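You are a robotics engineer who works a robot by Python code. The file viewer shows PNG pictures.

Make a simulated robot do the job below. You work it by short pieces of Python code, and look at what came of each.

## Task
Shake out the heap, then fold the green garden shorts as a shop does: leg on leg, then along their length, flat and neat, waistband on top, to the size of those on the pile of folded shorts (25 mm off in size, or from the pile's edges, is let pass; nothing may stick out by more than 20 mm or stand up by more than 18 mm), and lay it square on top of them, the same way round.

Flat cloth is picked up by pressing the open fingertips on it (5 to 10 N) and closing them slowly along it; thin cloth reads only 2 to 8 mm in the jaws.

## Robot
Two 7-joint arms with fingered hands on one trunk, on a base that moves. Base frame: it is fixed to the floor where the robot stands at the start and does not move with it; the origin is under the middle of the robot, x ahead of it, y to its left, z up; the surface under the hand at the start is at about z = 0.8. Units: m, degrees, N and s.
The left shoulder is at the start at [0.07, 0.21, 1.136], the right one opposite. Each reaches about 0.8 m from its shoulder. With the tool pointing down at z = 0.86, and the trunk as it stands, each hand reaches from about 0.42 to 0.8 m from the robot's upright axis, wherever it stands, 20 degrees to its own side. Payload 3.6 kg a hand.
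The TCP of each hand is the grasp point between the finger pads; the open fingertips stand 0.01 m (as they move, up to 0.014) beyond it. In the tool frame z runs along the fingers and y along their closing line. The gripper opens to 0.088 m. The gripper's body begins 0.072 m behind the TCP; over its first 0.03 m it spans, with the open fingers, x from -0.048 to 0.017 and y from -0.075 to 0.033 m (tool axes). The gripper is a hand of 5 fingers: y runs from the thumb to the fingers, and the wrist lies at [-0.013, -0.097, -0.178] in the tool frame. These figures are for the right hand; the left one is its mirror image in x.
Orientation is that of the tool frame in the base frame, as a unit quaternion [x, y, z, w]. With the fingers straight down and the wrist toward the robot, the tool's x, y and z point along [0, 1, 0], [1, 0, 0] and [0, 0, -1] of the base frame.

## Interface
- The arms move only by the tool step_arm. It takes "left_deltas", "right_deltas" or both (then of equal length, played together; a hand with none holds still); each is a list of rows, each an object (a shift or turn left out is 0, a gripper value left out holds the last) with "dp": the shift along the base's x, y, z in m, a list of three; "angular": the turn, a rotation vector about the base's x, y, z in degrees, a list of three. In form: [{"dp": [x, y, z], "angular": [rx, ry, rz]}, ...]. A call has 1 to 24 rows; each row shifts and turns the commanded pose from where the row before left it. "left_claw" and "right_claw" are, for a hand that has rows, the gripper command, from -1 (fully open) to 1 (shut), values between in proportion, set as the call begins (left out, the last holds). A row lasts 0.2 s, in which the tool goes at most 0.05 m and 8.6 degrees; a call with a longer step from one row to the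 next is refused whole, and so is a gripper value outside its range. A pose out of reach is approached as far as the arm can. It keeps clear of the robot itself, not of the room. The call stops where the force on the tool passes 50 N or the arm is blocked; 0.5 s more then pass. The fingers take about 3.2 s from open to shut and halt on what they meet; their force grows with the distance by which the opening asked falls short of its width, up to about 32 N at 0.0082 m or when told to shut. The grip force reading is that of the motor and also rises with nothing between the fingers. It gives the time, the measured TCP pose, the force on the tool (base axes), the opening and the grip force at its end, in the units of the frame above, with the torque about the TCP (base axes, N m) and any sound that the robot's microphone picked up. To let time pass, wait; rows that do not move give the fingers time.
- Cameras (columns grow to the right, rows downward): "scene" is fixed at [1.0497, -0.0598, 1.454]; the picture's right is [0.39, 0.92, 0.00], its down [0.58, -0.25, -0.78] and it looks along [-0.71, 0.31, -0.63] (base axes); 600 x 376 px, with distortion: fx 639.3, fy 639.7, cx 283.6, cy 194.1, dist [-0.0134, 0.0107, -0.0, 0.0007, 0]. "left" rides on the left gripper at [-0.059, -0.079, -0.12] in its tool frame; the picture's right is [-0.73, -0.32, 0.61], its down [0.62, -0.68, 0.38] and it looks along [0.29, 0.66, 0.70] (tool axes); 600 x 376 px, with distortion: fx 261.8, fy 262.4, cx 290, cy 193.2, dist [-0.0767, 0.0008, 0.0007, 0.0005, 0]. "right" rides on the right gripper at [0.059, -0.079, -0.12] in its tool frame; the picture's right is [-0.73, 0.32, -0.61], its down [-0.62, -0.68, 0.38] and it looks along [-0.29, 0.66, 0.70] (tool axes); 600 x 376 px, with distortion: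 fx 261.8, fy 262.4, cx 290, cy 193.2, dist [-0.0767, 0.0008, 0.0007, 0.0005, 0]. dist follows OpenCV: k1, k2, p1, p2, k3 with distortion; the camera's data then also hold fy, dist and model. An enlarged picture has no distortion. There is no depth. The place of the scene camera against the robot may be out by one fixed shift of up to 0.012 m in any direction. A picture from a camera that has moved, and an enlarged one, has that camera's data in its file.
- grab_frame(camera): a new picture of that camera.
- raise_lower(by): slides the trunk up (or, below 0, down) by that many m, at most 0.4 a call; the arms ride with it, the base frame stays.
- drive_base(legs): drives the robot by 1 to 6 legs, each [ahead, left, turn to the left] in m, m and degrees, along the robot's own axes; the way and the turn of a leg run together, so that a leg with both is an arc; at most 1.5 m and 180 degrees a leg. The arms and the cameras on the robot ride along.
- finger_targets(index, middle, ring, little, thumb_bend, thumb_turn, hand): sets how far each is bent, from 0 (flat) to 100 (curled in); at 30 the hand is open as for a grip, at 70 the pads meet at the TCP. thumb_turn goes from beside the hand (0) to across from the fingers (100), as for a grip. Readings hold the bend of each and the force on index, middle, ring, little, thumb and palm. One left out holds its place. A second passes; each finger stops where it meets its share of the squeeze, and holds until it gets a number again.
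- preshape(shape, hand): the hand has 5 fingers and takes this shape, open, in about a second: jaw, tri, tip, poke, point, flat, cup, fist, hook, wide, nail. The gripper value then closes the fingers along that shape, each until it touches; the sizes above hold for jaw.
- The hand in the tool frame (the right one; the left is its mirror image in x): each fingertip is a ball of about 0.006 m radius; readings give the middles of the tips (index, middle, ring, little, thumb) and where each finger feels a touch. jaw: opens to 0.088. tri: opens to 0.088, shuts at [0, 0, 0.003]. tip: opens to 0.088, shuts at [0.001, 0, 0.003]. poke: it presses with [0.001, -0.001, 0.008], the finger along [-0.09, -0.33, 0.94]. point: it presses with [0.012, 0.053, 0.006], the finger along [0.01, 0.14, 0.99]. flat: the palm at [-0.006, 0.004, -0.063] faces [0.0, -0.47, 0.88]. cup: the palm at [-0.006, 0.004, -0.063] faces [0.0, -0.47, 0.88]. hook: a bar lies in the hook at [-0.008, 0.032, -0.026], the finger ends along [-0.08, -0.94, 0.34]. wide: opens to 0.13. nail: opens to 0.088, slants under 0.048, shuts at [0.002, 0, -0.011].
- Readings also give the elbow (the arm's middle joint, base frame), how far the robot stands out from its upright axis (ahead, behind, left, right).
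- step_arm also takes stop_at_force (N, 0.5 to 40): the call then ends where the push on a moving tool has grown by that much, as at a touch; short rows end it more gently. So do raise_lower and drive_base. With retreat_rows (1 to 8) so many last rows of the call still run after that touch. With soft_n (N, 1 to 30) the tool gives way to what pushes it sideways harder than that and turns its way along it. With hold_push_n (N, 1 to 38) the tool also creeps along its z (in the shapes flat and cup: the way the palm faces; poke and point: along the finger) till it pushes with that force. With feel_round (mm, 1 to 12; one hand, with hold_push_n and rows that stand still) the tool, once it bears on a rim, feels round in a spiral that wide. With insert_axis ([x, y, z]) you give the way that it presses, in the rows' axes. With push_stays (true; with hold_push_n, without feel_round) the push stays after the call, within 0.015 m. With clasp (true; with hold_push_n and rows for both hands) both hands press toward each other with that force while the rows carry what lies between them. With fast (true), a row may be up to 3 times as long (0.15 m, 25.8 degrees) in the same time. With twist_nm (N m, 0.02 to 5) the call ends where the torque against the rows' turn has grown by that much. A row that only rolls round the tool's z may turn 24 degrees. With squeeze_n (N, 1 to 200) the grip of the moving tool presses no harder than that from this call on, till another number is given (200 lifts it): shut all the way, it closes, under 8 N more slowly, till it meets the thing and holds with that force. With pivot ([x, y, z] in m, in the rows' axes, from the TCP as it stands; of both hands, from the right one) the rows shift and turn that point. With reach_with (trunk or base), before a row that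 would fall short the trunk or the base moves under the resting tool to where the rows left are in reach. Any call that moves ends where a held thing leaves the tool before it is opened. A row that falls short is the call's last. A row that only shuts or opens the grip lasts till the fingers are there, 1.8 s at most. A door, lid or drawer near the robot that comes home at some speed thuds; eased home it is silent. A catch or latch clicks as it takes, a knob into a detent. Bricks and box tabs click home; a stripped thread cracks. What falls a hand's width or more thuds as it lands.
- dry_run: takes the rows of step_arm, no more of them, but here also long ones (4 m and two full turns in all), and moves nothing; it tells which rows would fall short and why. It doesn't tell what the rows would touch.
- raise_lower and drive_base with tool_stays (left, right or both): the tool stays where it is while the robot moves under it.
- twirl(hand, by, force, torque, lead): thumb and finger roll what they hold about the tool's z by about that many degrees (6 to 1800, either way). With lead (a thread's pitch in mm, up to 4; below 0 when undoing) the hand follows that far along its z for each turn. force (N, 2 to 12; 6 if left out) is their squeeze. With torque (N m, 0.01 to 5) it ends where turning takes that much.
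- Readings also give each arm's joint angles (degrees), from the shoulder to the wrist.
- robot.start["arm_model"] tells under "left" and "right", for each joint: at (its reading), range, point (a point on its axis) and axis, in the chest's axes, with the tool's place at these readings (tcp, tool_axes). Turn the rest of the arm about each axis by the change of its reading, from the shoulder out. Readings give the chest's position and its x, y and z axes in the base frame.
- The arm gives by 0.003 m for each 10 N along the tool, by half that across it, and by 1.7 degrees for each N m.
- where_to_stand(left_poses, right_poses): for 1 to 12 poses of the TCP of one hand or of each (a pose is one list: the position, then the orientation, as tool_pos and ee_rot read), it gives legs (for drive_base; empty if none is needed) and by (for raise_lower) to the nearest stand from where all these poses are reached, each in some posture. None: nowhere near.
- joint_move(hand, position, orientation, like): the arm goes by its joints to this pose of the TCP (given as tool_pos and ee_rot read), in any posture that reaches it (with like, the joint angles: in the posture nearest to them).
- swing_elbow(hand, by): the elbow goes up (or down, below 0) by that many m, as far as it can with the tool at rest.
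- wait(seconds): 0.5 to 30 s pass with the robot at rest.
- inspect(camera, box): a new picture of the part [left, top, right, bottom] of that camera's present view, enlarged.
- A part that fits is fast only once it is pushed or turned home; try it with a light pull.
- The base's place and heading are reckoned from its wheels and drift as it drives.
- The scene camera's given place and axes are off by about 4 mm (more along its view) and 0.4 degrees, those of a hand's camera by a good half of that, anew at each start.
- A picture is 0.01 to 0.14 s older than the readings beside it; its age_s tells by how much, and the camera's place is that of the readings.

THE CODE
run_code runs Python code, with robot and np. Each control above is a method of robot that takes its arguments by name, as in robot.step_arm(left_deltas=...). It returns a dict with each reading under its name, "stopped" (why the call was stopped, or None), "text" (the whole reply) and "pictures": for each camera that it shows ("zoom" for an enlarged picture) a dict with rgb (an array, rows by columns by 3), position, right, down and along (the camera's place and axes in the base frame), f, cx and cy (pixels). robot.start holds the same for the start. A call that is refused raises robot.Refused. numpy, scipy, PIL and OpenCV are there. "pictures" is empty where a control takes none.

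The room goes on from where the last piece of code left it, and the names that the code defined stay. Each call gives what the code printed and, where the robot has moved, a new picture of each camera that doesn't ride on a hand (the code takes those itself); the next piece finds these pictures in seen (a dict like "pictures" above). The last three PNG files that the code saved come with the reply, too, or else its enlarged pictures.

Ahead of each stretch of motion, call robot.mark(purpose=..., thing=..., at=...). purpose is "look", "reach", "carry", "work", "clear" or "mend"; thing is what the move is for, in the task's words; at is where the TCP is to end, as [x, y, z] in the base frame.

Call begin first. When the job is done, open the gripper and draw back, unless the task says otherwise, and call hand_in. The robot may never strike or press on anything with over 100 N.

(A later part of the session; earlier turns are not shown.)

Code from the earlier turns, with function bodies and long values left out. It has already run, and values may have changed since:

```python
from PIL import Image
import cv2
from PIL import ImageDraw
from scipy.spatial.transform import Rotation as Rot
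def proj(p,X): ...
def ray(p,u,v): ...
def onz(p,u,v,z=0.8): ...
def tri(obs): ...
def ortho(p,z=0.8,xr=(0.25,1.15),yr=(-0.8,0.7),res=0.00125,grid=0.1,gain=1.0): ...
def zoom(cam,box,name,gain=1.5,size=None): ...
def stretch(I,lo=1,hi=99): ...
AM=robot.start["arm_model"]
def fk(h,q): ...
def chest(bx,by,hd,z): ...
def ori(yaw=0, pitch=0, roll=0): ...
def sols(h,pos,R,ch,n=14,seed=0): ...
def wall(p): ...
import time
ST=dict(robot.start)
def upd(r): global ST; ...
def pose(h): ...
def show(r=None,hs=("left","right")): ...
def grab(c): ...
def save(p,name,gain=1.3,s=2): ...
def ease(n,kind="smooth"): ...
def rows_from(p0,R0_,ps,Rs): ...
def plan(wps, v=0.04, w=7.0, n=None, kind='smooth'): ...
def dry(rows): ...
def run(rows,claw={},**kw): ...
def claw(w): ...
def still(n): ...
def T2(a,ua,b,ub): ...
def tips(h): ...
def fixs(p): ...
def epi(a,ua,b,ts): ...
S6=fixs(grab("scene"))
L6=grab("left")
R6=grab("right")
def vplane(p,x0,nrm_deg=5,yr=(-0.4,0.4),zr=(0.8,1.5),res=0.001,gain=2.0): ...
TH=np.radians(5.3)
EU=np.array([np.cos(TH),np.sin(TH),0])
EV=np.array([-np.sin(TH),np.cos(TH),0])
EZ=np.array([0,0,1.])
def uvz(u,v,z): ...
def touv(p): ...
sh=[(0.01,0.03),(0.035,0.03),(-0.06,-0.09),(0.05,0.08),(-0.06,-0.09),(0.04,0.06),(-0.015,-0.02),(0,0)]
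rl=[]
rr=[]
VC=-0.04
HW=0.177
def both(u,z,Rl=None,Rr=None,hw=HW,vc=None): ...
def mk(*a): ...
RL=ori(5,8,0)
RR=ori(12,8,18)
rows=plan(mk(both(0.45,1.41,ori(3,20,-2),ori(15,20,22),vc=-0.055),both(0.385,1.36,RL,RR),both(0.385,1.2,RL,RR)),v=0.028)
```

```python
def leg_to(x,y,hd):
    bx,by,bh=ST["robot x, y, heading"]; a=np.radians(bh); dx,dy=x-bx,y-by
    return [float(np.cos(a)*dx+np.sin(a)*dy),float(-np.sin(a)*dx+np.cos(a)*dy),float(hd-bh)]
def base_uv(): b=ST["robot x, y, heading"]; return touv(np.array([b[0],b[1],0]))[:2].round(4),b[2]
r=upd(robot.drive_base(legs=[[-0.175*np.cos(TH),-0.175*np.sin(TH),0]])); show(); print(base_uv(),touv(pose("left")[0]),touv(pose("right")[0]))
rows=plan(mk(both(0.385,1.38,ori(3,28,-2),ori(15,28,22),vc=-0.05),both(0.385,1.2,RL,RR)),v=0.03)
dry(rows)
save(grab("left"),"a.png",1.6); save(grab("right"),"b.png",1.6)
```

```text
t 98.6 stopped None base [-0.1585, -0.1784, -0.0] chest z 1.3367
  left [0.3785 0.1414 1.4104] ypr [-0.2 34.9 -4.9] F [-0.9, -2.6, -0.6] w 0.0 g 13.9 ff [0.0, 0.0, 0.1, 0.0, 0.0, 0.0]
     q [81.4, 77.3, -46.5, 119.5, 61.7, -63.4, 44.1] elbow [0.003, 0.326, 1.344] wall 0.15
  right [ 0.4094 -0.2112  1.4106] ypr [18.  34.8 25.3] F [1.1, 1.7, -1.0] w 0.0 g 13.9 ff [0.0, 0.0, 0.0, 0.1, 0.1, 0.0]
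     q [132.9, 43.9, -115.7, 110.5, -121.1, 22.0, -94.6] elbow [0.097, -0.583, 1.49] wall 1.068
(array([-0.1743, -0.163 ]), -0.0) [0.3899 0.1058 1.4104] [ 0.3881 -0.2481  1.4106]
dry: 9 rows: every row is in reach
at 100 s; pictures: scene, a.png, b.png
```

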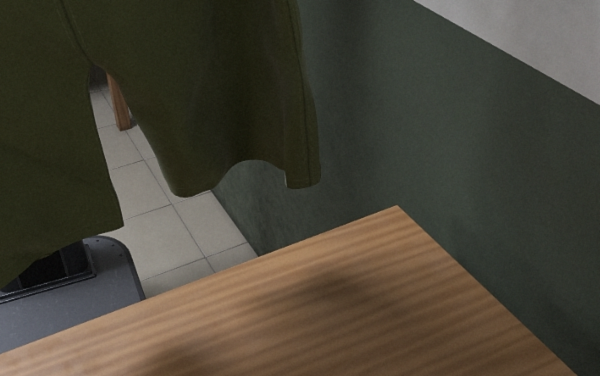

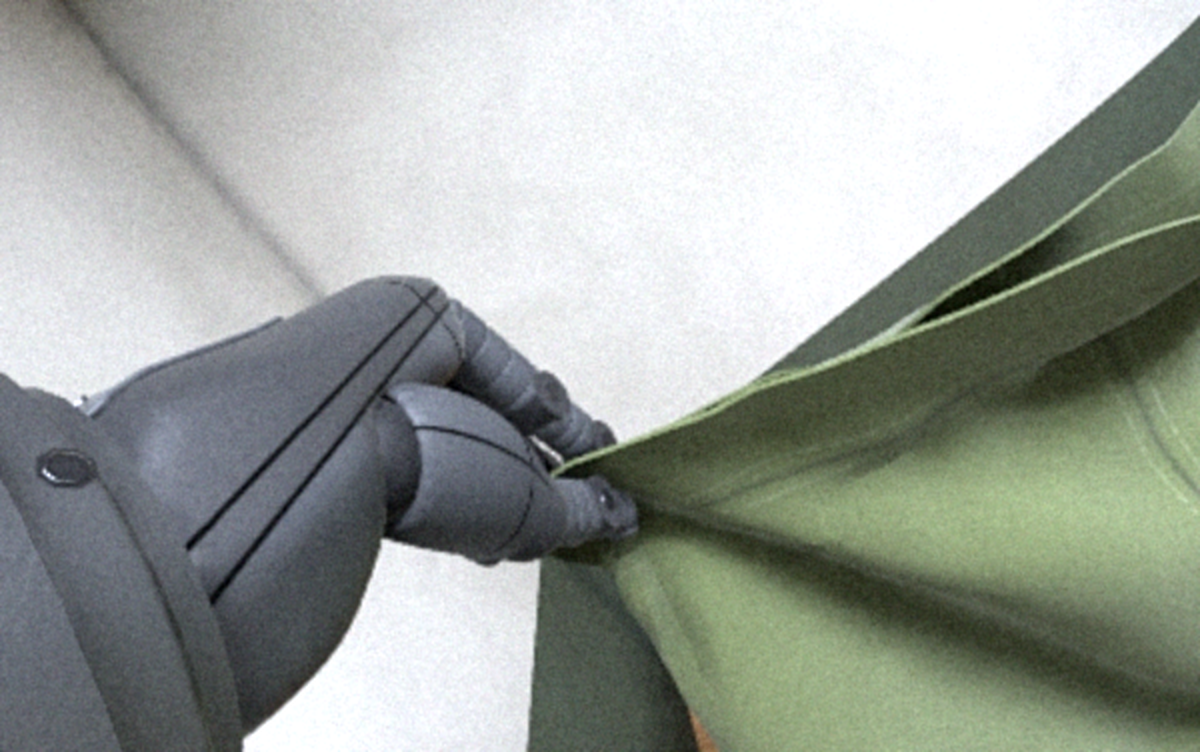

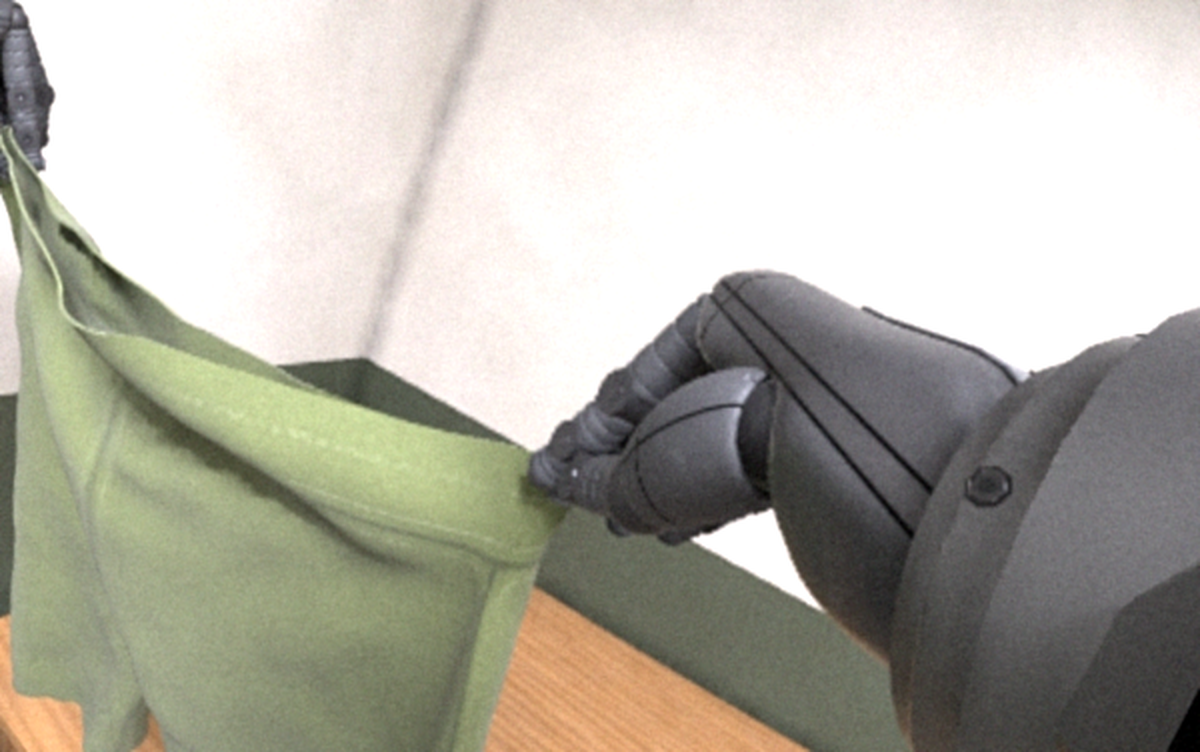

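```python
HW=0.179
rows=plan(mk(both(0.385,1.38,ori(3,28,-2),ori(15,28,22),vc=-0.05,hw=HW),both(0.385,1.2,RL,RR,hw=HW)),v=0.03)
run(rows); show()
r=upd(robot.raise_lower(by=-0.2)); show(); print(ST["left_fingertips"],ST["right_fingertips"])
L7=grab("left");R7=grab("right")
save(L7,"a.png",1.6); save(R7,"b.png",1.6)
```

```text
>> ["left joints allow a turn about the tool's z of: [90.0, -20.0]", "right joints allow a turn about the tool's z of: [110.0, -30.0]"]
t 105.9 stopped None base [-0.1585, -0.1784, -0.0] chest z 1.337
  left [0.3677 0.1737 1.2001] ypr [ 5.2  8.  -0.1] F [-0.4, -1.4, -1.5] w 0.0 g 14.3 ff [0.1, 0.0, 0.0, 0.0, 0.0, 0.1]
     q [65.8, 78.5, -58.0, 117.6, 58.0, -66.5, 47.0] elbow [-0.003, 0.327, 1.316] wall 0.148
  right [ 0.4011 -0.1823  1.2013] ypr [11.9  8.1 17.9] F [0.2, 1.2, -0.3] w 0.0 g 13.8 ff [0.1, 0.1, 0.1, 0.1, 0.0, 0.0]
     q [118.7, 28.7, -122.6, 108.1, -120.0, 35.6, -85.4] elbow [0.168, -0.515, 1.458] wall 1.006
t 109.1 stopped None base [-0.1585, -0.1784, -0.0] chest z 1.1368
  left [0.3676 0.1737 1.0008] ypr [ 5.2  8.1 -0. ] F [0.1, -1.3, -0.5] w 0.0 g 14.4 ff [0.0, 0.1, 0.0, 0.0, 0.0, 0.0]
     q [67.8, 78.7, -60.0, 117.5, 58.3, -66.3, 47.1] elbow [-0.003, 0.327, 1.118] wall 0.148
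  right [ 0.4012 -0.1824  1.0017] ypr [12.1  8.1 17.9] F [0.1, 1.1, -0.7] w 0.0 g 13.9 ff [0.0, 0.0, 0.0, 0.0, 0.0, 0.1]
     q [119.2, 28.4, -123.1, 107.9, -119.7, 35.2, -85.2] elbow [0.167, -0.514, 1.26] wall 1.005
[[-0.0071, 0.0032, 0.0046], [0.0115, 0.0007, 0.0046], [0.0236, -0.0011, -0.0003], [0.0347, 0.0004, -0.0103], [0.0002, -0.0074, 0.0038]] [[0.0073, -0.0023, 0.002], [-0.0093, 0.0043, 0.0047], [-0.023, -0.0014, -0.0005], [-0.0353, 0.0001, -0.01], [-0.0011, -0.0011, 0.0014]]
at 109 s; pictures: scene, a.png, b.png
```

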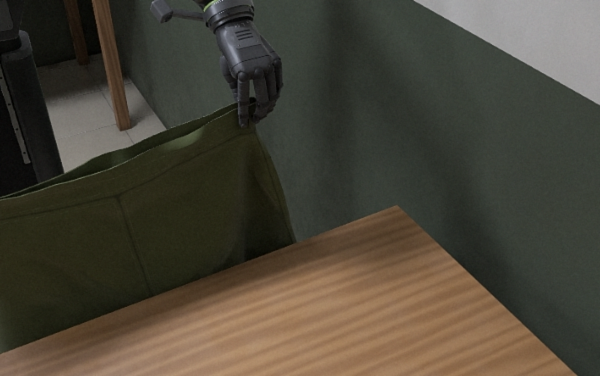

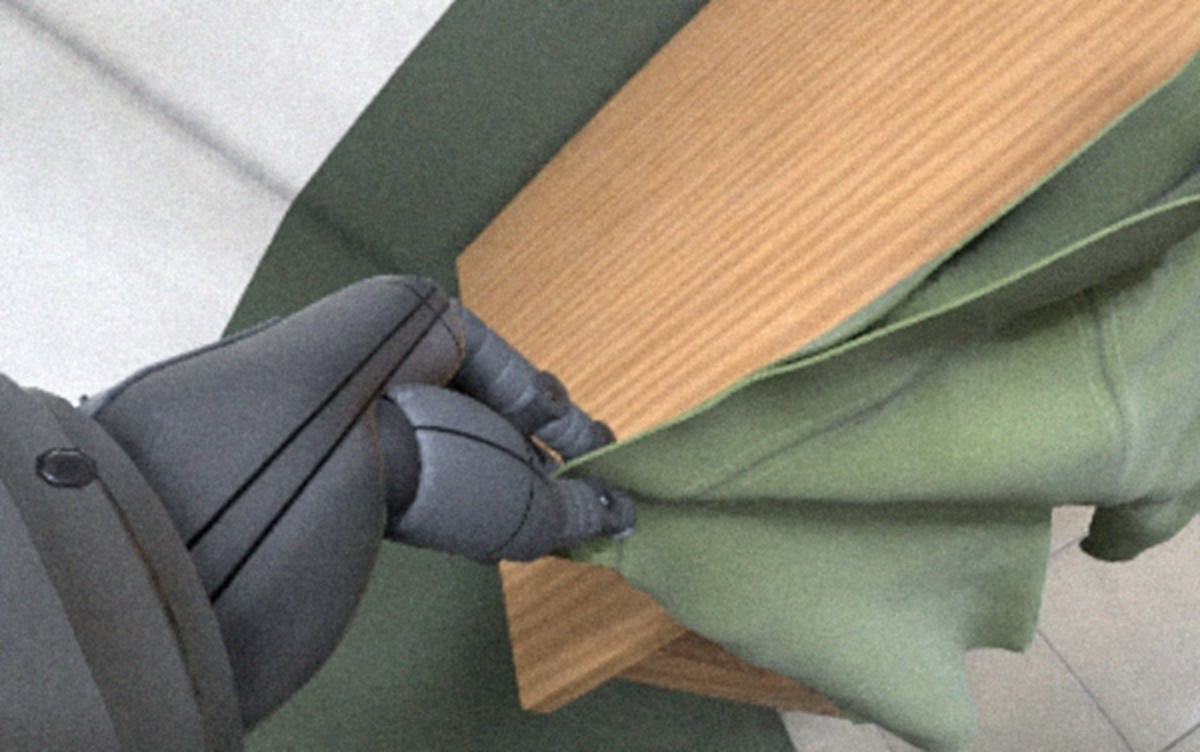

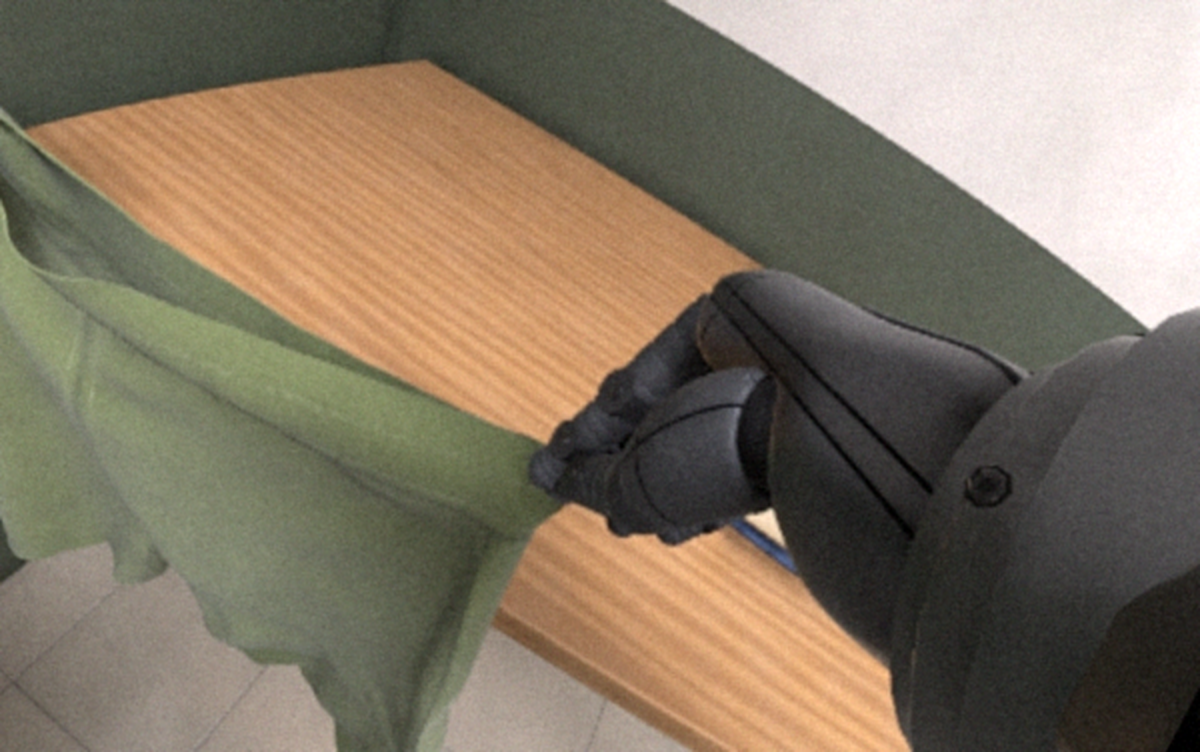

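```python
robot.mark(purpose="work",thing="lay the green garden shorts flat on the table",at=list(map(float,uvz(0.87,VC+HW,0.87))))
rows=plan(mk(both(0.42,0.93,RL,RR,hw=HW),both(0.47,0.885,RL,RR,hw=HW),both(0.51,0.87,ori(5,5,0),ori(12,5,14),hw=HW)),v=0.025)
if dry(rows):
    run(rows); show()
    save(grab("scene"),"a.png",2)
    r=upd(robot.drive_base(legs=[[0.2*np.cos(TH),0.2*np.sin(TH),0]])); show(); print(base_uv(),touv(pose("left")[0]),touv(pose("right")[0]))
    print(ST["left_fingertips"],ST["right_fingertips"])
    save(grab("scene"),"b.png",2); save(grab("right"),"c.png",1.6)
```

```text
dry: 10 rows: every row is in reach
  >> ["left joints allow a turn about the tool's z of: [70.0, -100.0]", "right joints allow a turn about the tool's z of: [60.0, 0.0]"]
t 112.2 stopped None base [-0.1585, -0.1784, -0.0] chest z 1.1364
  left [0.4951 0.1855 0.8691] ypr [4.9 5.1 0. ] F [-1.8, -1.1, -0.8] w 0.0 g 13.9 ff [0.0, 0.0, 0.0, 0.0, 0.1, 0.0]
     q [62.7, 54.3, -65.6, 78.4, 52.4, -51.4, 33.9] elbow [0.097, 0.265, 1.055] wall 0.22
  right [ 0.5282 -0.1711  0.8696] ypr [12.2  4.8 14. ] F [-1.0, 1.3, -0.5] w 0.0 g 13.9 ff [0.0, 0.0, 0.0, 0.1, 0.0, 0.0]
     q [95.5, 10.0, -124.2, 61.7, -96.5, 24.0, -121.0] elbow [0.22, -0.419, 1.149] wall 0.915
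t 115.4 stopped None base [0.0409, -0.162, 0.1] chest z 1.1364
  left [0.6911 0.2073 0.8701] ypr [ 5.2  5.2 -0.1] F [-0.7, -1.8, -0.7] w 0.0 g 13.3 ff [0.0, 0.0, 0.1, 0.1, 0.1, 0.0]
     q [62.8, 54.3, -65.6, 78.5, 52.3, -51.4, 34.0] elbow [0.292, 0.285, 1.056] wall 0.218
  right [ 0.7258 -0.149   0.8699] ypr [12.5  4.9 13.9] F [-0.7, 1.3, -0.3] w 0.0 g 14.3 ff [0.0, 0.1, 0.1, 0.0, 0.0, 0.0]
     q [95.5, 10.1, -124.3, 61.8, -96.8, 24.0, -120.7] elbow [0.419, -0.399, 1.15] wall 0.914
(array([ 0.0258, -0.1651]), 0.1) [0.7073 0.1426 0.8701] [ 0.7089 -0.2154  0.8699]
[[-0.0071, 0.0032, 0.0046], [0.0115, 0.0007, 0.0046], [0.0236, -0.0011, -0.0003], [0.0347, 0.0004, -0.0103], [0.0002, -0.0074, 0.0038]] [[0.0073, -0.0023, 0.002], [-0.0093, 0.0043, 0.0047], [-0.023, -0.0014, -0.0005], [-0.0353, 0.0001, -0.01], [-0.0013, -0.001, 0.001]]
at 116 s; pictures: scene, a.png, b.png, c.png
```

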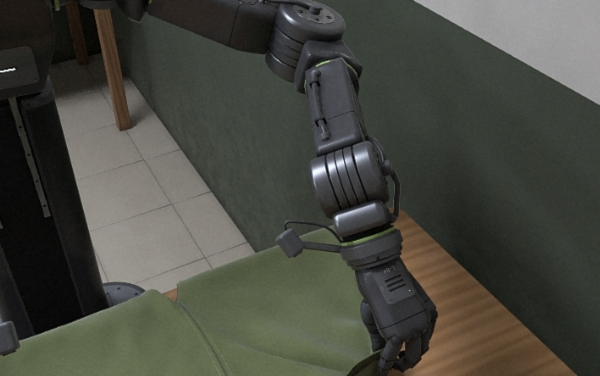

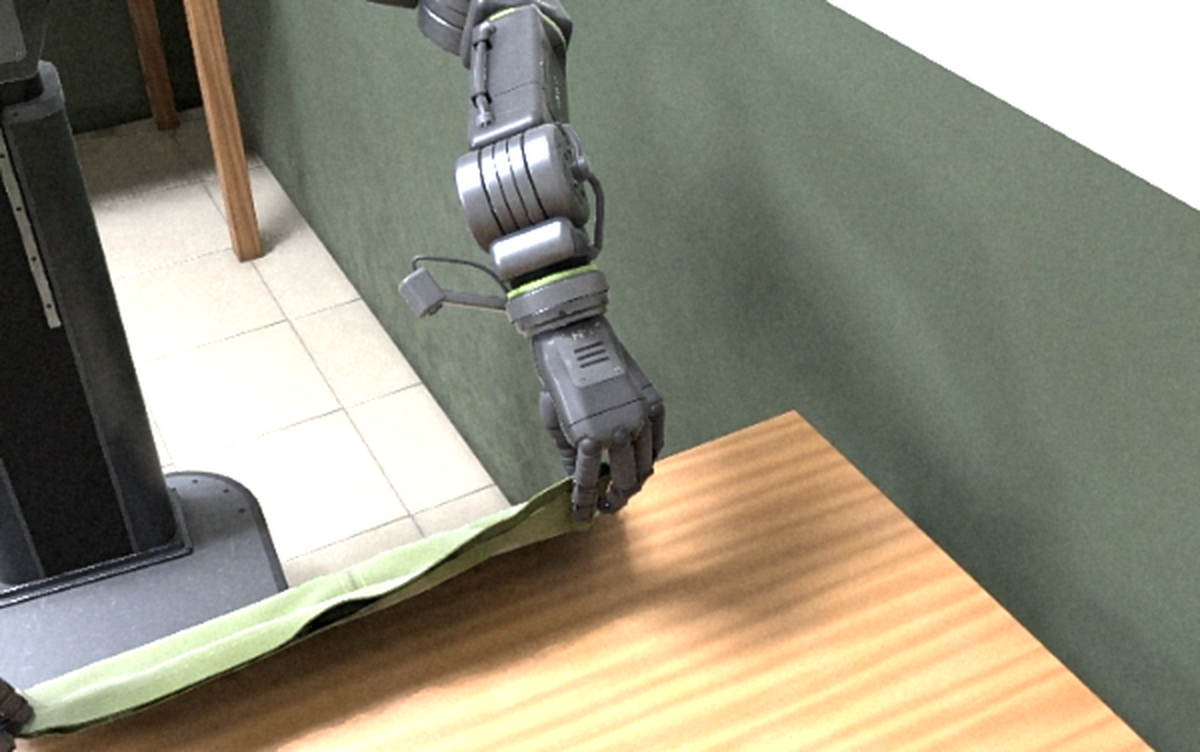

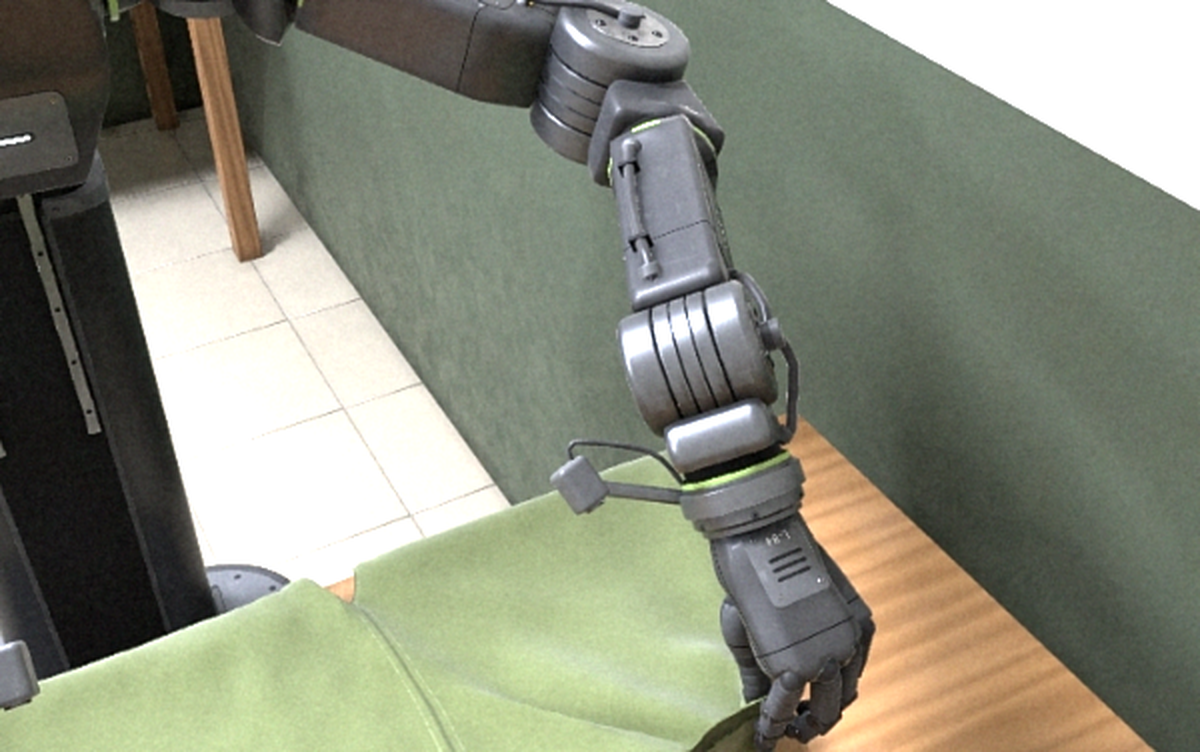

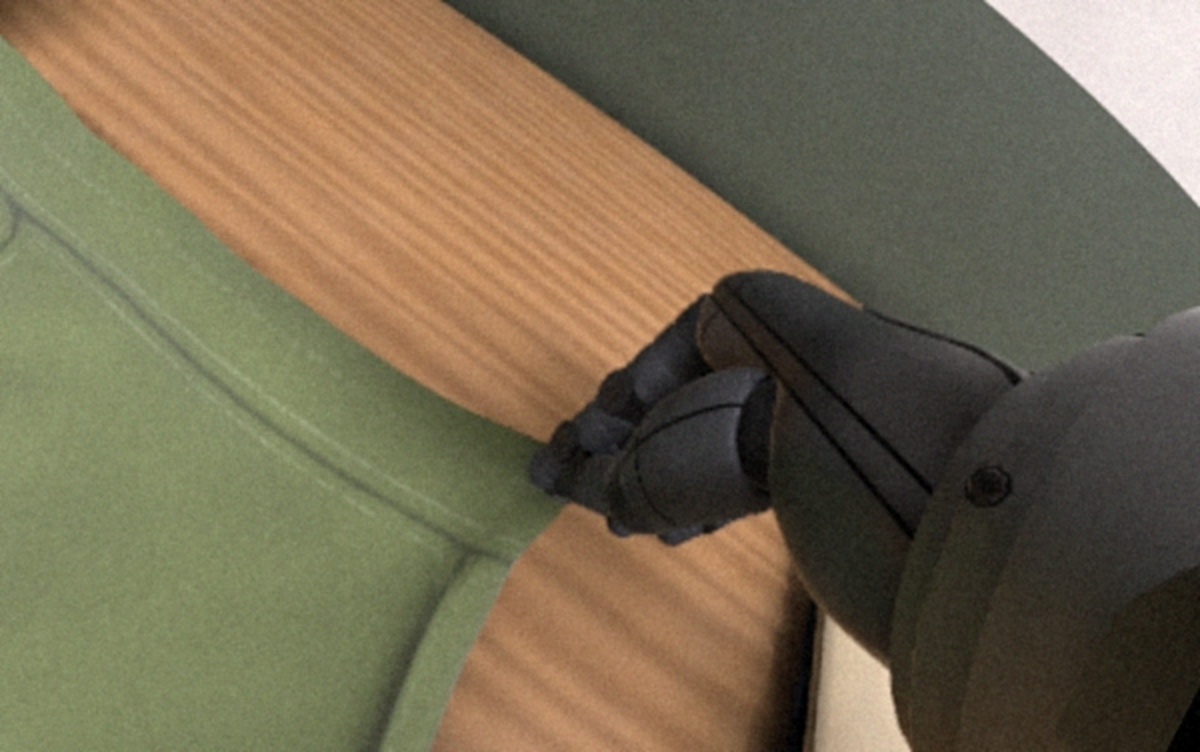

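```python
r=upd(robot.drive_base(legs=[[0.18*np.cos(TH),0.18*np.sin(TH),0]])); show(); print(base_uv(),touv(pose("left")[0]),touv(pose("right")[0]))
print(ST["left_fingertips"],ST["right_fingertips"])
def orthoT(p,z=0.803,ur=(0.35,1.1),vr=(-0.7,0.42),res=0.001,grid=0.05,gain=1.3,raw=False):
    us=np.arange(ur[1],ur[0],-res); vs=np.arange(vr[1],vr[0],-res); V,U=np.meshgrid(vs,us)
    X=U[...,None]*EU+V[...,None]*EV+np.array([0,0,z])
    uv=np.nan_to_num(proj(p,X),nan=-10).astype(np.float32)
    im=cv2.remap(np.ascontiguousarray(p["rgb"]),uv[...,0],uv[...,1],cv2.INTER_CUBIC)
    im=np.clip(im.astype(float)*gain,0,255).astype(np.uint8)
    if raw: return im
    return gridT(im,ur,vr,res,grid)
def gridT(im,ur,vr,res,grid):
    I=Image.fromarray(im);D=ImageDraw.Draw(I,"RGBA")
    if grid:
        for x in np.arange(np.ceil(ur[0]/grid)*grid,ur[1],grid):
            v=(ur[1]-x)/res; D.line([(0,v),(I.width,v)],fill=(255,255,255,55)); D.text((2,v-11),f"{x:.2f}",fill=(255,255,0,255))
        for y in np.arange(np.ceil(vr[0]/grid)*grid,vr[1],grid):
            u=(vr[1]-y)/res; D.line([(u,0),(u,I.height)],fill=(255,255,255,55)); D.text((u+2,2),f"{y:.2f}",fill=(255,255,0,255))
    return I
S7=fixs(grab("scene")); orthoT(S7,gain=1.6).save("a.png"); save(grab("left"),"b.png",1.6); save(grab("right"),"c.png",1.6)
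```

```text
t 118.6 stopped None base [0.2182, -0.143, 0.5] chest z 1.1364
  left [0.8687 0.2263 0.8701] ypr [ 5.4  5.3 -0. ] F [-0.6, -1.5, -0.3] w 0.0 g 13.8 ff [0.1, 0.1, 0.0, 0.1, 0.0, 0.1]
     q [62.8, 54.3, -65.6, 78.5, 52.3, -51.4, 34.0] elbow [0.47, 0.303, 1.056] wall 0.217
  right [ 0.904  -0.1298  0.8708] ypr [12.8  4.9 14. ] F [-0.2, 1.0, 0.1] w 0.0 g 13.9 ff [0.1, 0.0, 0.1, 0.0, 0.0, 0.0]
     q [95.7, 10.1, -124.3, 62.0, -96.9, 24.0, -120.5] elbow [0.598, -0.381, 1.151] wall 0.913
(array([ 0.2041, -0.1625]), 0.5) [0.8859 0.1451 0.8701] [ 0.8881 -0.2127  0.8708]
[[-0.0071, 0.0032, 0.0046], [0.0115, 0.0007, 0.0046], [0.0236, -0.0011, -0.0003], [0.0347, 0.0004, -0.0103], [0.0002, -0.0074, 0.0038]] [[0.0073, -0.0023, 0.002], [-0.0093, 0.0043, 0.0047], [-0.023, -0.0014, -0.0005], [-0.0353, 0.0001, -0.01], [-0.0013, -0.001, 0.001]]
at 119 s; pictures: scene, a.png, b.png, c.png
```

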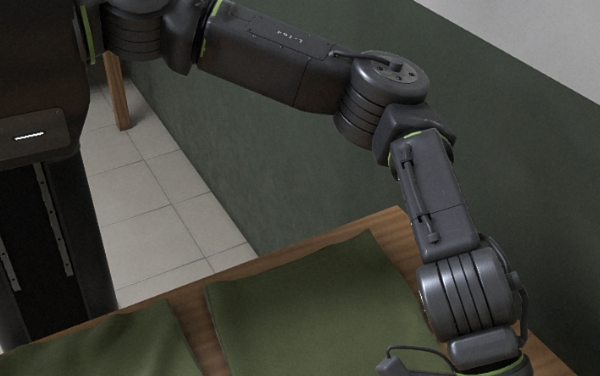

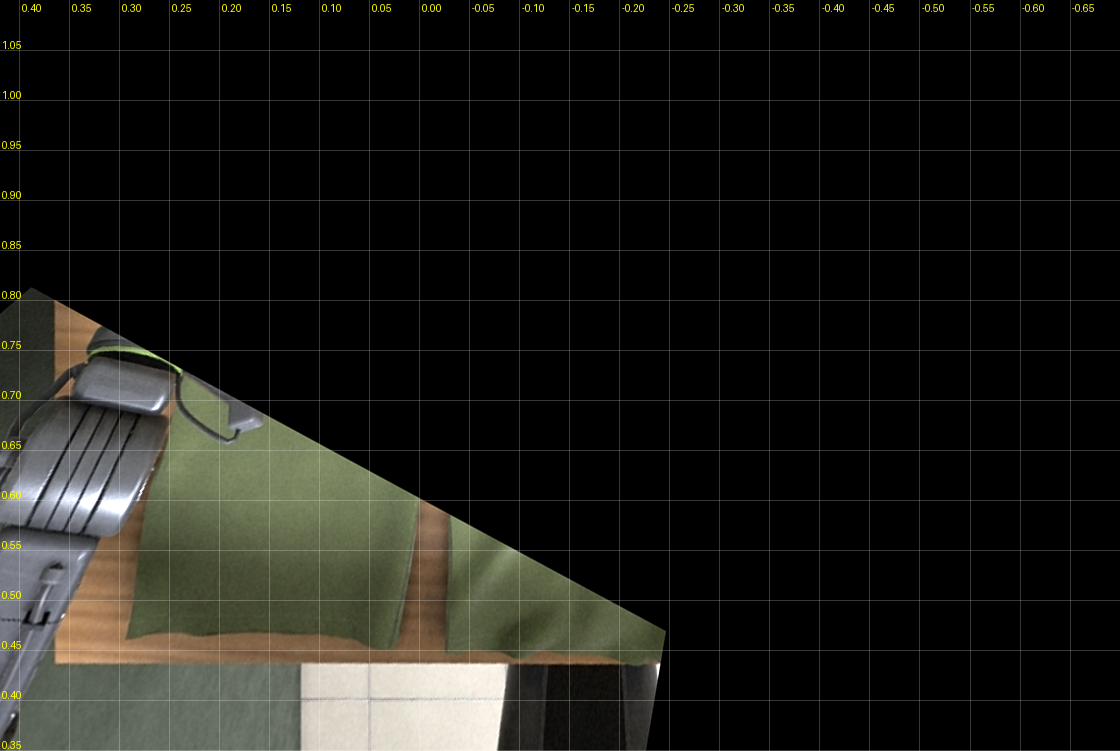

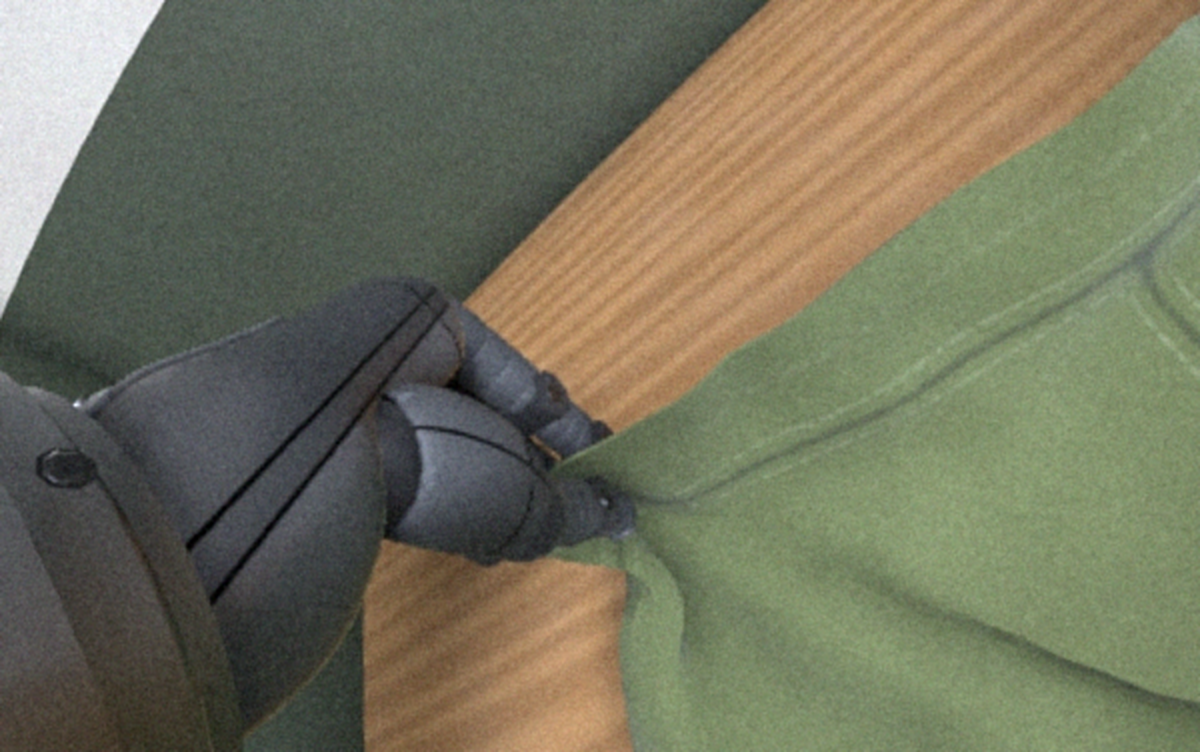

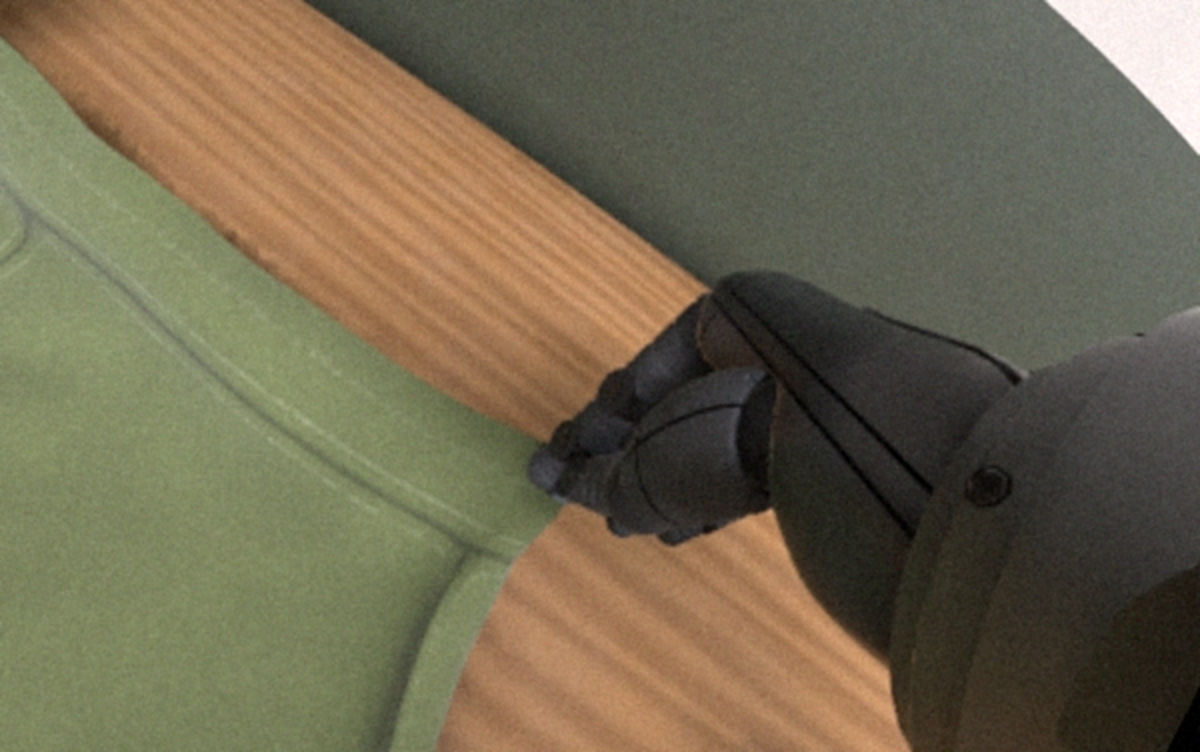

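```python
pl=touv(pose("left")[0]); pr=touv(pose("right")[0])
robot.mark(purpose="work",thing="lay the green garden shorts flat on the table",at=list(map(float,uvz(pl[0]+0.018,pl[1],0.822))))
rows=plan({"left":[(uvz(pl[0]+0.012,pl[1]+0.001,0.845),ori(5,2,0)),(uvz(pl[0]+0.018,pl[1]+0.002,0.823),ori(5,0,0))],
           "right":[(uvz(pr[0]+0.013,pr[1]-0.001,0.845),ori(12,2,14)),(uvz(pr[0]+0.02,pr[1]-0.002,0.823),ori(12,0,14))]},v=0.012)
if dry(rows):
    run(rows); show()
    save(grab("left"),"b.png",1.6); save(grab("right"),"c.png",1.6)
```

```text
dry: 6 rows: every row is in reach
  >> ["left joints allow a turn about the tool's z of: [40.0, -80.0]", "right joints allow a turn about the tool's z of: [30.0, -10.0]"]
t 120.2 stopped None base [0.2183, -0.143, 0.5] chest z 1.1353
  left [0.8871 0.2301 0.8231] ypr [4.9 0.  0.2] F [-0.8, -1.5, 0.4] w 0.0 g 13.8 ff [0.1, 0.0, 0.0, 0.0, 0.1, 0.1]
     q [63.0, 46.1, -66.5, 62.9, 57.6, -49.7, 24.0] elbow [0.498, 0.272, 1.04] wall 0.25
  right [ 0.9245 -0.1297  0.8233] ypr [12.  -0.2 14. ] F [-0.8, 1.4, 0.6] w 0.0 g 14.0 ff [0.0, 0.1, 0.1, 0.1, 0.0, 0.0]
     q [83.0, 3.3, -112.3, 39.0, -83.2, 31.4, -147.5] elbow [0.596, -0.341, 1.087] wall 0.872
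at 120 s; pictures: scene, b.png, c.png
```

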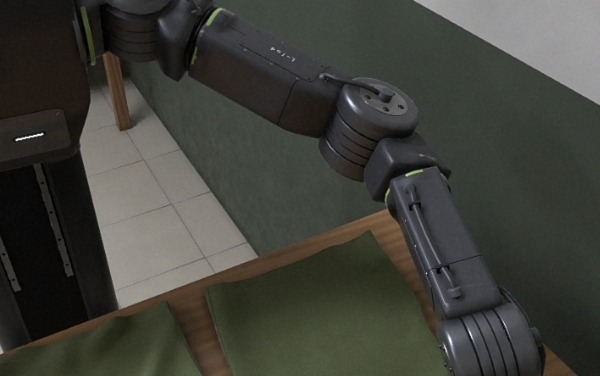

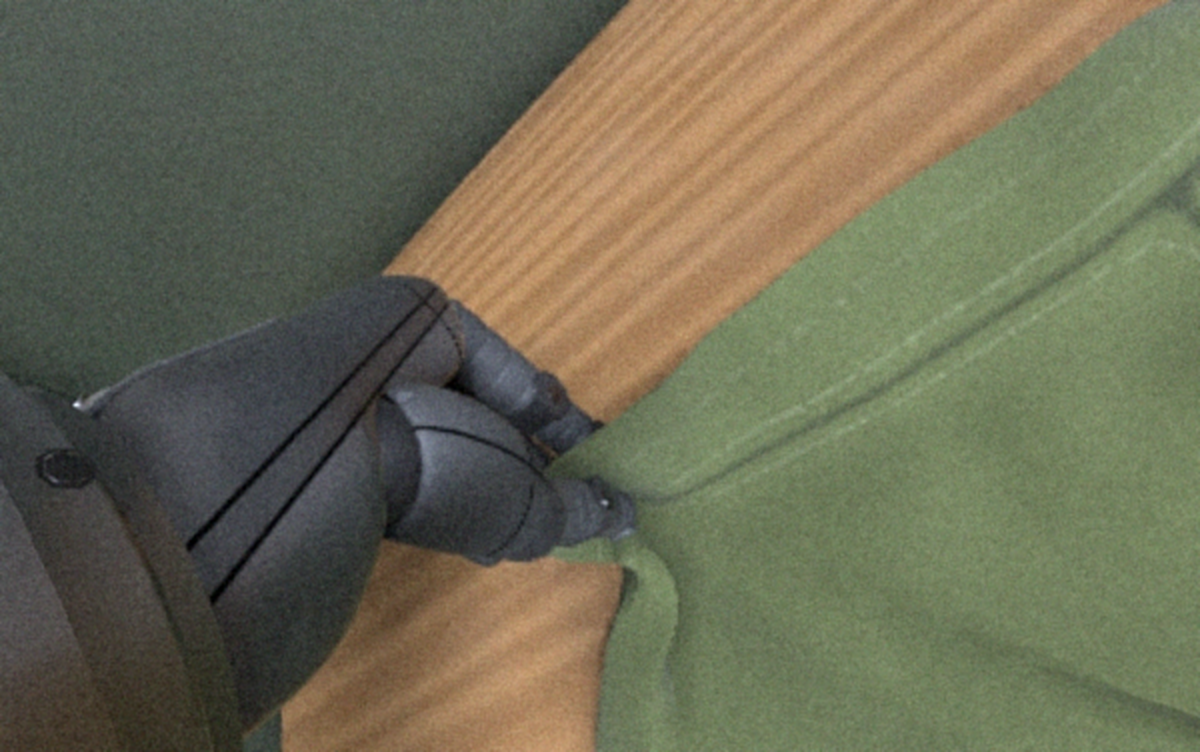

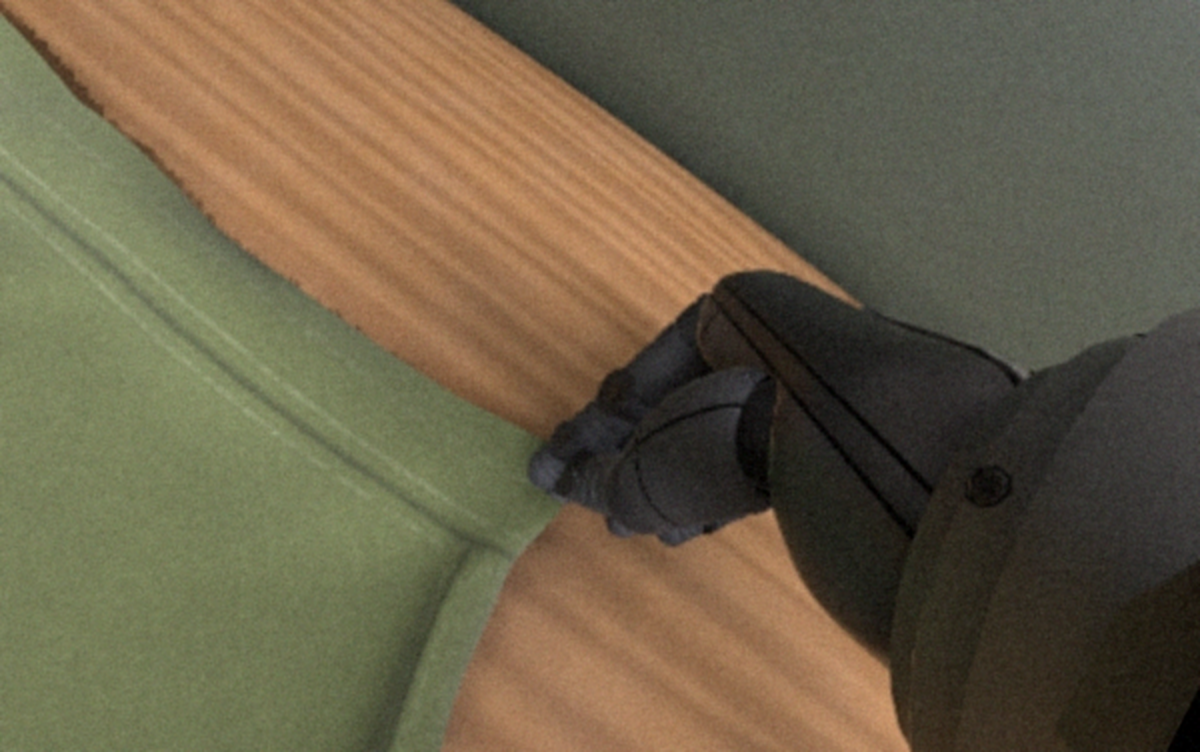

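```python
def _skew(a): return np.array([[0,-a[2],a[1]],[a[2],0,-a[0]],[-a[1],a[0],0]])
MM={h:dict(p=np.array(AM[h]["point"]),a=np.array(AM[h]["axis"])/np.linalg.norm(AM[h]["axis"],axis=1)[:,None],at=np.radians(AM[h]["at"]),rg=np.radians(AM[h]["range"]),tcp=np.array(AM[h]["tcp"]),Rt=np.array(AM[h]["tool_axes"]).T) for h in AM}
def fkb(h,Q):
    m=MM[h]; N=len(Q); R=np.tile(np.eye(3),(N,1,1)); t=np.zeros((N,3)); Ps=[];As=[]
    for i in range(7):
        p=m["p"][i];a=m["a"][i];K=_skew(a);d=(Q[:,i]-m["at"][i])[:,None,None]
        Ps.append(R@p+t);As.append(R@a)
        Ri=np.eye(3)+np.sin(d)*K+(1-np.cos(d))*(K@K)
        t=np.einsum("nij,nj->ni",R,p-Ri@p)+t; R=R@Ri
    return R@m["tcp"]+t,R@m["Rt"],np.stack(Ps,1),np.stack(As,1)
def ikb(h,Pt,Rt,Q0,it=60,k0=0.15):
    m=MM[h]; Q=Q0.copy(); lo,hi=m["rg"][:,0],m["rg"][:,1]
    for k in range(it):
        x,R,Ps,As=fkb(h,Q)
        e=np.concatenate([(Pt-x)*3,Rot.from_matrix(Rt@R.transpose(0,2,1)).as_rotvec()],1)
        J=np.concatenate([np.cross(As,x[:,None]-Ps)*3,As],2).transpose(0,2,1)
        Ji=J.transpose(0,2,1)@np.linalg.inv(J@J.transpose(0,2,1)+1e-3*np.eye(6))
        g=(np.exp(-(Q-lo)/0.25)-np.exp(-(hi-Q)/0.25))*(k0 if k<it-8 else 0)
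        dq=np.einsum("nij,nj->ni",Ji,e)+g-np.einsum("nij,nj->ni",Ji@J,g)
        dq*=np.minimum(1,0.3/np.maximum(np.abs(dq).max(1),1e-9))[:,None]
        Q=np.clip(Q+dq,lo,hi)
    x,R,Ps,As=fkb(h,Q)
    err=np.linalg.norm(Pt-x,axis=1)+0.1*Rot.from_matrix(Rt@R.transpose(0,2,1)).magnitude()
    mg=np.degrees(np.minimum(Q-lo,hi-Q)); mg[:,3]=np.minimum(mg[:,3],np.degrees(Q[:,3])-18)
    return Q,np.where(err<0.002,mg.min(1),-err*1000),Ps
def evalst(h,pos,R,stands,q0=None):
    # stands: (u,v,heading rel. table,z)
    st=np.array(stands,float); c=st[:,0:1]*EU+st[:,1:2]*EV+st[:,3:4]*EZ
    Rc=Rot.from_euler("z",(st[:,2]+5.3)[:,None],degrees=True).as_matrix()
    Pt=np.einsum("nji,nj->ni",Rc,pos-c); Rt=Rc.transpose(0,2,1)@R
    q0=np.radians(ST[h+"_joint angles"]) if q0 is None else q0
    Q,mg,Ps=ikb(h,Pt,Rt,np.tile(q0,(len(st),1)))
    Pw=np.einsum("nij,nkj->nki",Rc,Ps)+c[:,None]
    return Q,mg,Pw
def oT(yaw,pitch=0,roll=0): return ori(yaw+5.3,pitch,roll)
import itertools
stands=list(itertools.product([0.18,0.24],np.arange(-0.85,0.01,0.05),[20,35,50,65,80],[1.14,1.22,1.3]))
def best(pl,Rl,pr,Rr,n=6):
    Ql,ml,Pl=evalst("left",pl,Rl,stands); Qr,mr,Pr=evalst("right",pr,Rr,stands)
    wl=0.466-(Pl[:,3]@EV)-0.07
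    sc=np.minimum(np.minimum(ml,mr),wl*400)
    for i in np.argsort(-sc)[:n]:
        print(np.round(stands[i],2),"ml",ml[i].round(0),"mr",mr[i].round(0),"wall",wl[i].round(3),np.degrees(Ql[i]).round(0),np.degrees(Qr[i]).round(0))
    return sc
t=time.time()
print("pick"); sc1=best(uvz(0.49,0.285,0.812),oT(85),uvz(0.9,0.155,0.812),oT(72))
print("place"); sc2=best(uvz(0.47,-0.29,0.825),oT(65,20),uvz(0.89,-0.225,0.825),oT(85,25))
print(time.time()-t)
```

```text
pick
[ 0.24 -0.1  80.    1.3 ] ml 6.0 mr 27.0 wall 0.239 [ 38. -17. -88.  55.   1. -75.  92.] [  49.   77. -112.   63. -137.  -12. -121.]
[ 0.24  0.   50.    1.3 ] ml 5.0 mr 7.0 wall 0.294 [ -9. -18. -32.  90. -54. -76.  69.] [  74.   46. -140.   56. -148.  -15. -108.]
[ 0.24 -0.15 65.    1.3 ] ml 4.0 mr 7.0 wall 0.2 [ 48.   1. -91.  65.  13. -77. 102.] [  71.   45. -140.   44. -149.  -15.  -93.]
[ 0.24  0.   65.    1.3 ] ml 4.0 mr 20.0 wall 0.29 [ -3. -19. -46.  78. -50. -77.  71.] [  65.   70. -127.   67. -142.  -13. -122.]
[ 0.24 -0.15 80.    1.3 ] ml 3.0 mr 22.0 wall 0.275 [ 44. -20. -88.  44.   7. -66.  89.] [  60.   69. -125.   56. -139.  -13. -111.]
[ 0.24  0.   80.    1.3 ] ml 2.0 mr 29.0 wall 0.272 [  7. -21. -65.  66. -38. -78.  76.] [  37.   85. -111.   69. -115.  -23. -143.]
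place
[ 0.24 -0.6  80.    1.3 ] ml 17.0 mr 18.0 wall 0.868 [  5.  -6. -70.  80. -50. -60.  72.] [  36.   60.  -90.   36. -133.  -38. -134.]
[ 0.24 -0.55 65.    1.3 ] ml 18.0 mr 16.0 wall 0.857 [-11.  -5. -56.  89. -65. -61.  72.] [  51.   47. -109.   34. -134.  -38. -133.]
[ 0.24 -0.65 65.    1.22] ml 16.0 mr 18.0 wall 0.908 [ -2.  -4. -48. 103. -47. -65.  51.] [  68.   42. -121.   36. -137.  -29. -120.]
[ 0.24 -0.6  65.    1.22] ml 16.0 mr 28.0 wall 0.906 [-11.  -7. -50. 105. -55. -64.  52.] [  68.   54. -116.   52. -136.  -26. -130.]
[ 0.24 -0.55 80.    1.3 ] ml 16.0 mr 28.0 wall 0.867 [ -4.  -7. -69.  82. -59. -60.  71.] [  22.   66.  -74.   46. -136.  -37. -139.]
[ 0.24 -0.5  65.    1.3 ] ml 15.0 mr 27.0 wall 0.843 [-18.  -8. -58.  88. -73. -61.  75.] [  47.   57. -102.   45. -135.  -37. -139.]
0.6941869258880615
at 120 s; pictures: none, as the robot has not moved
```

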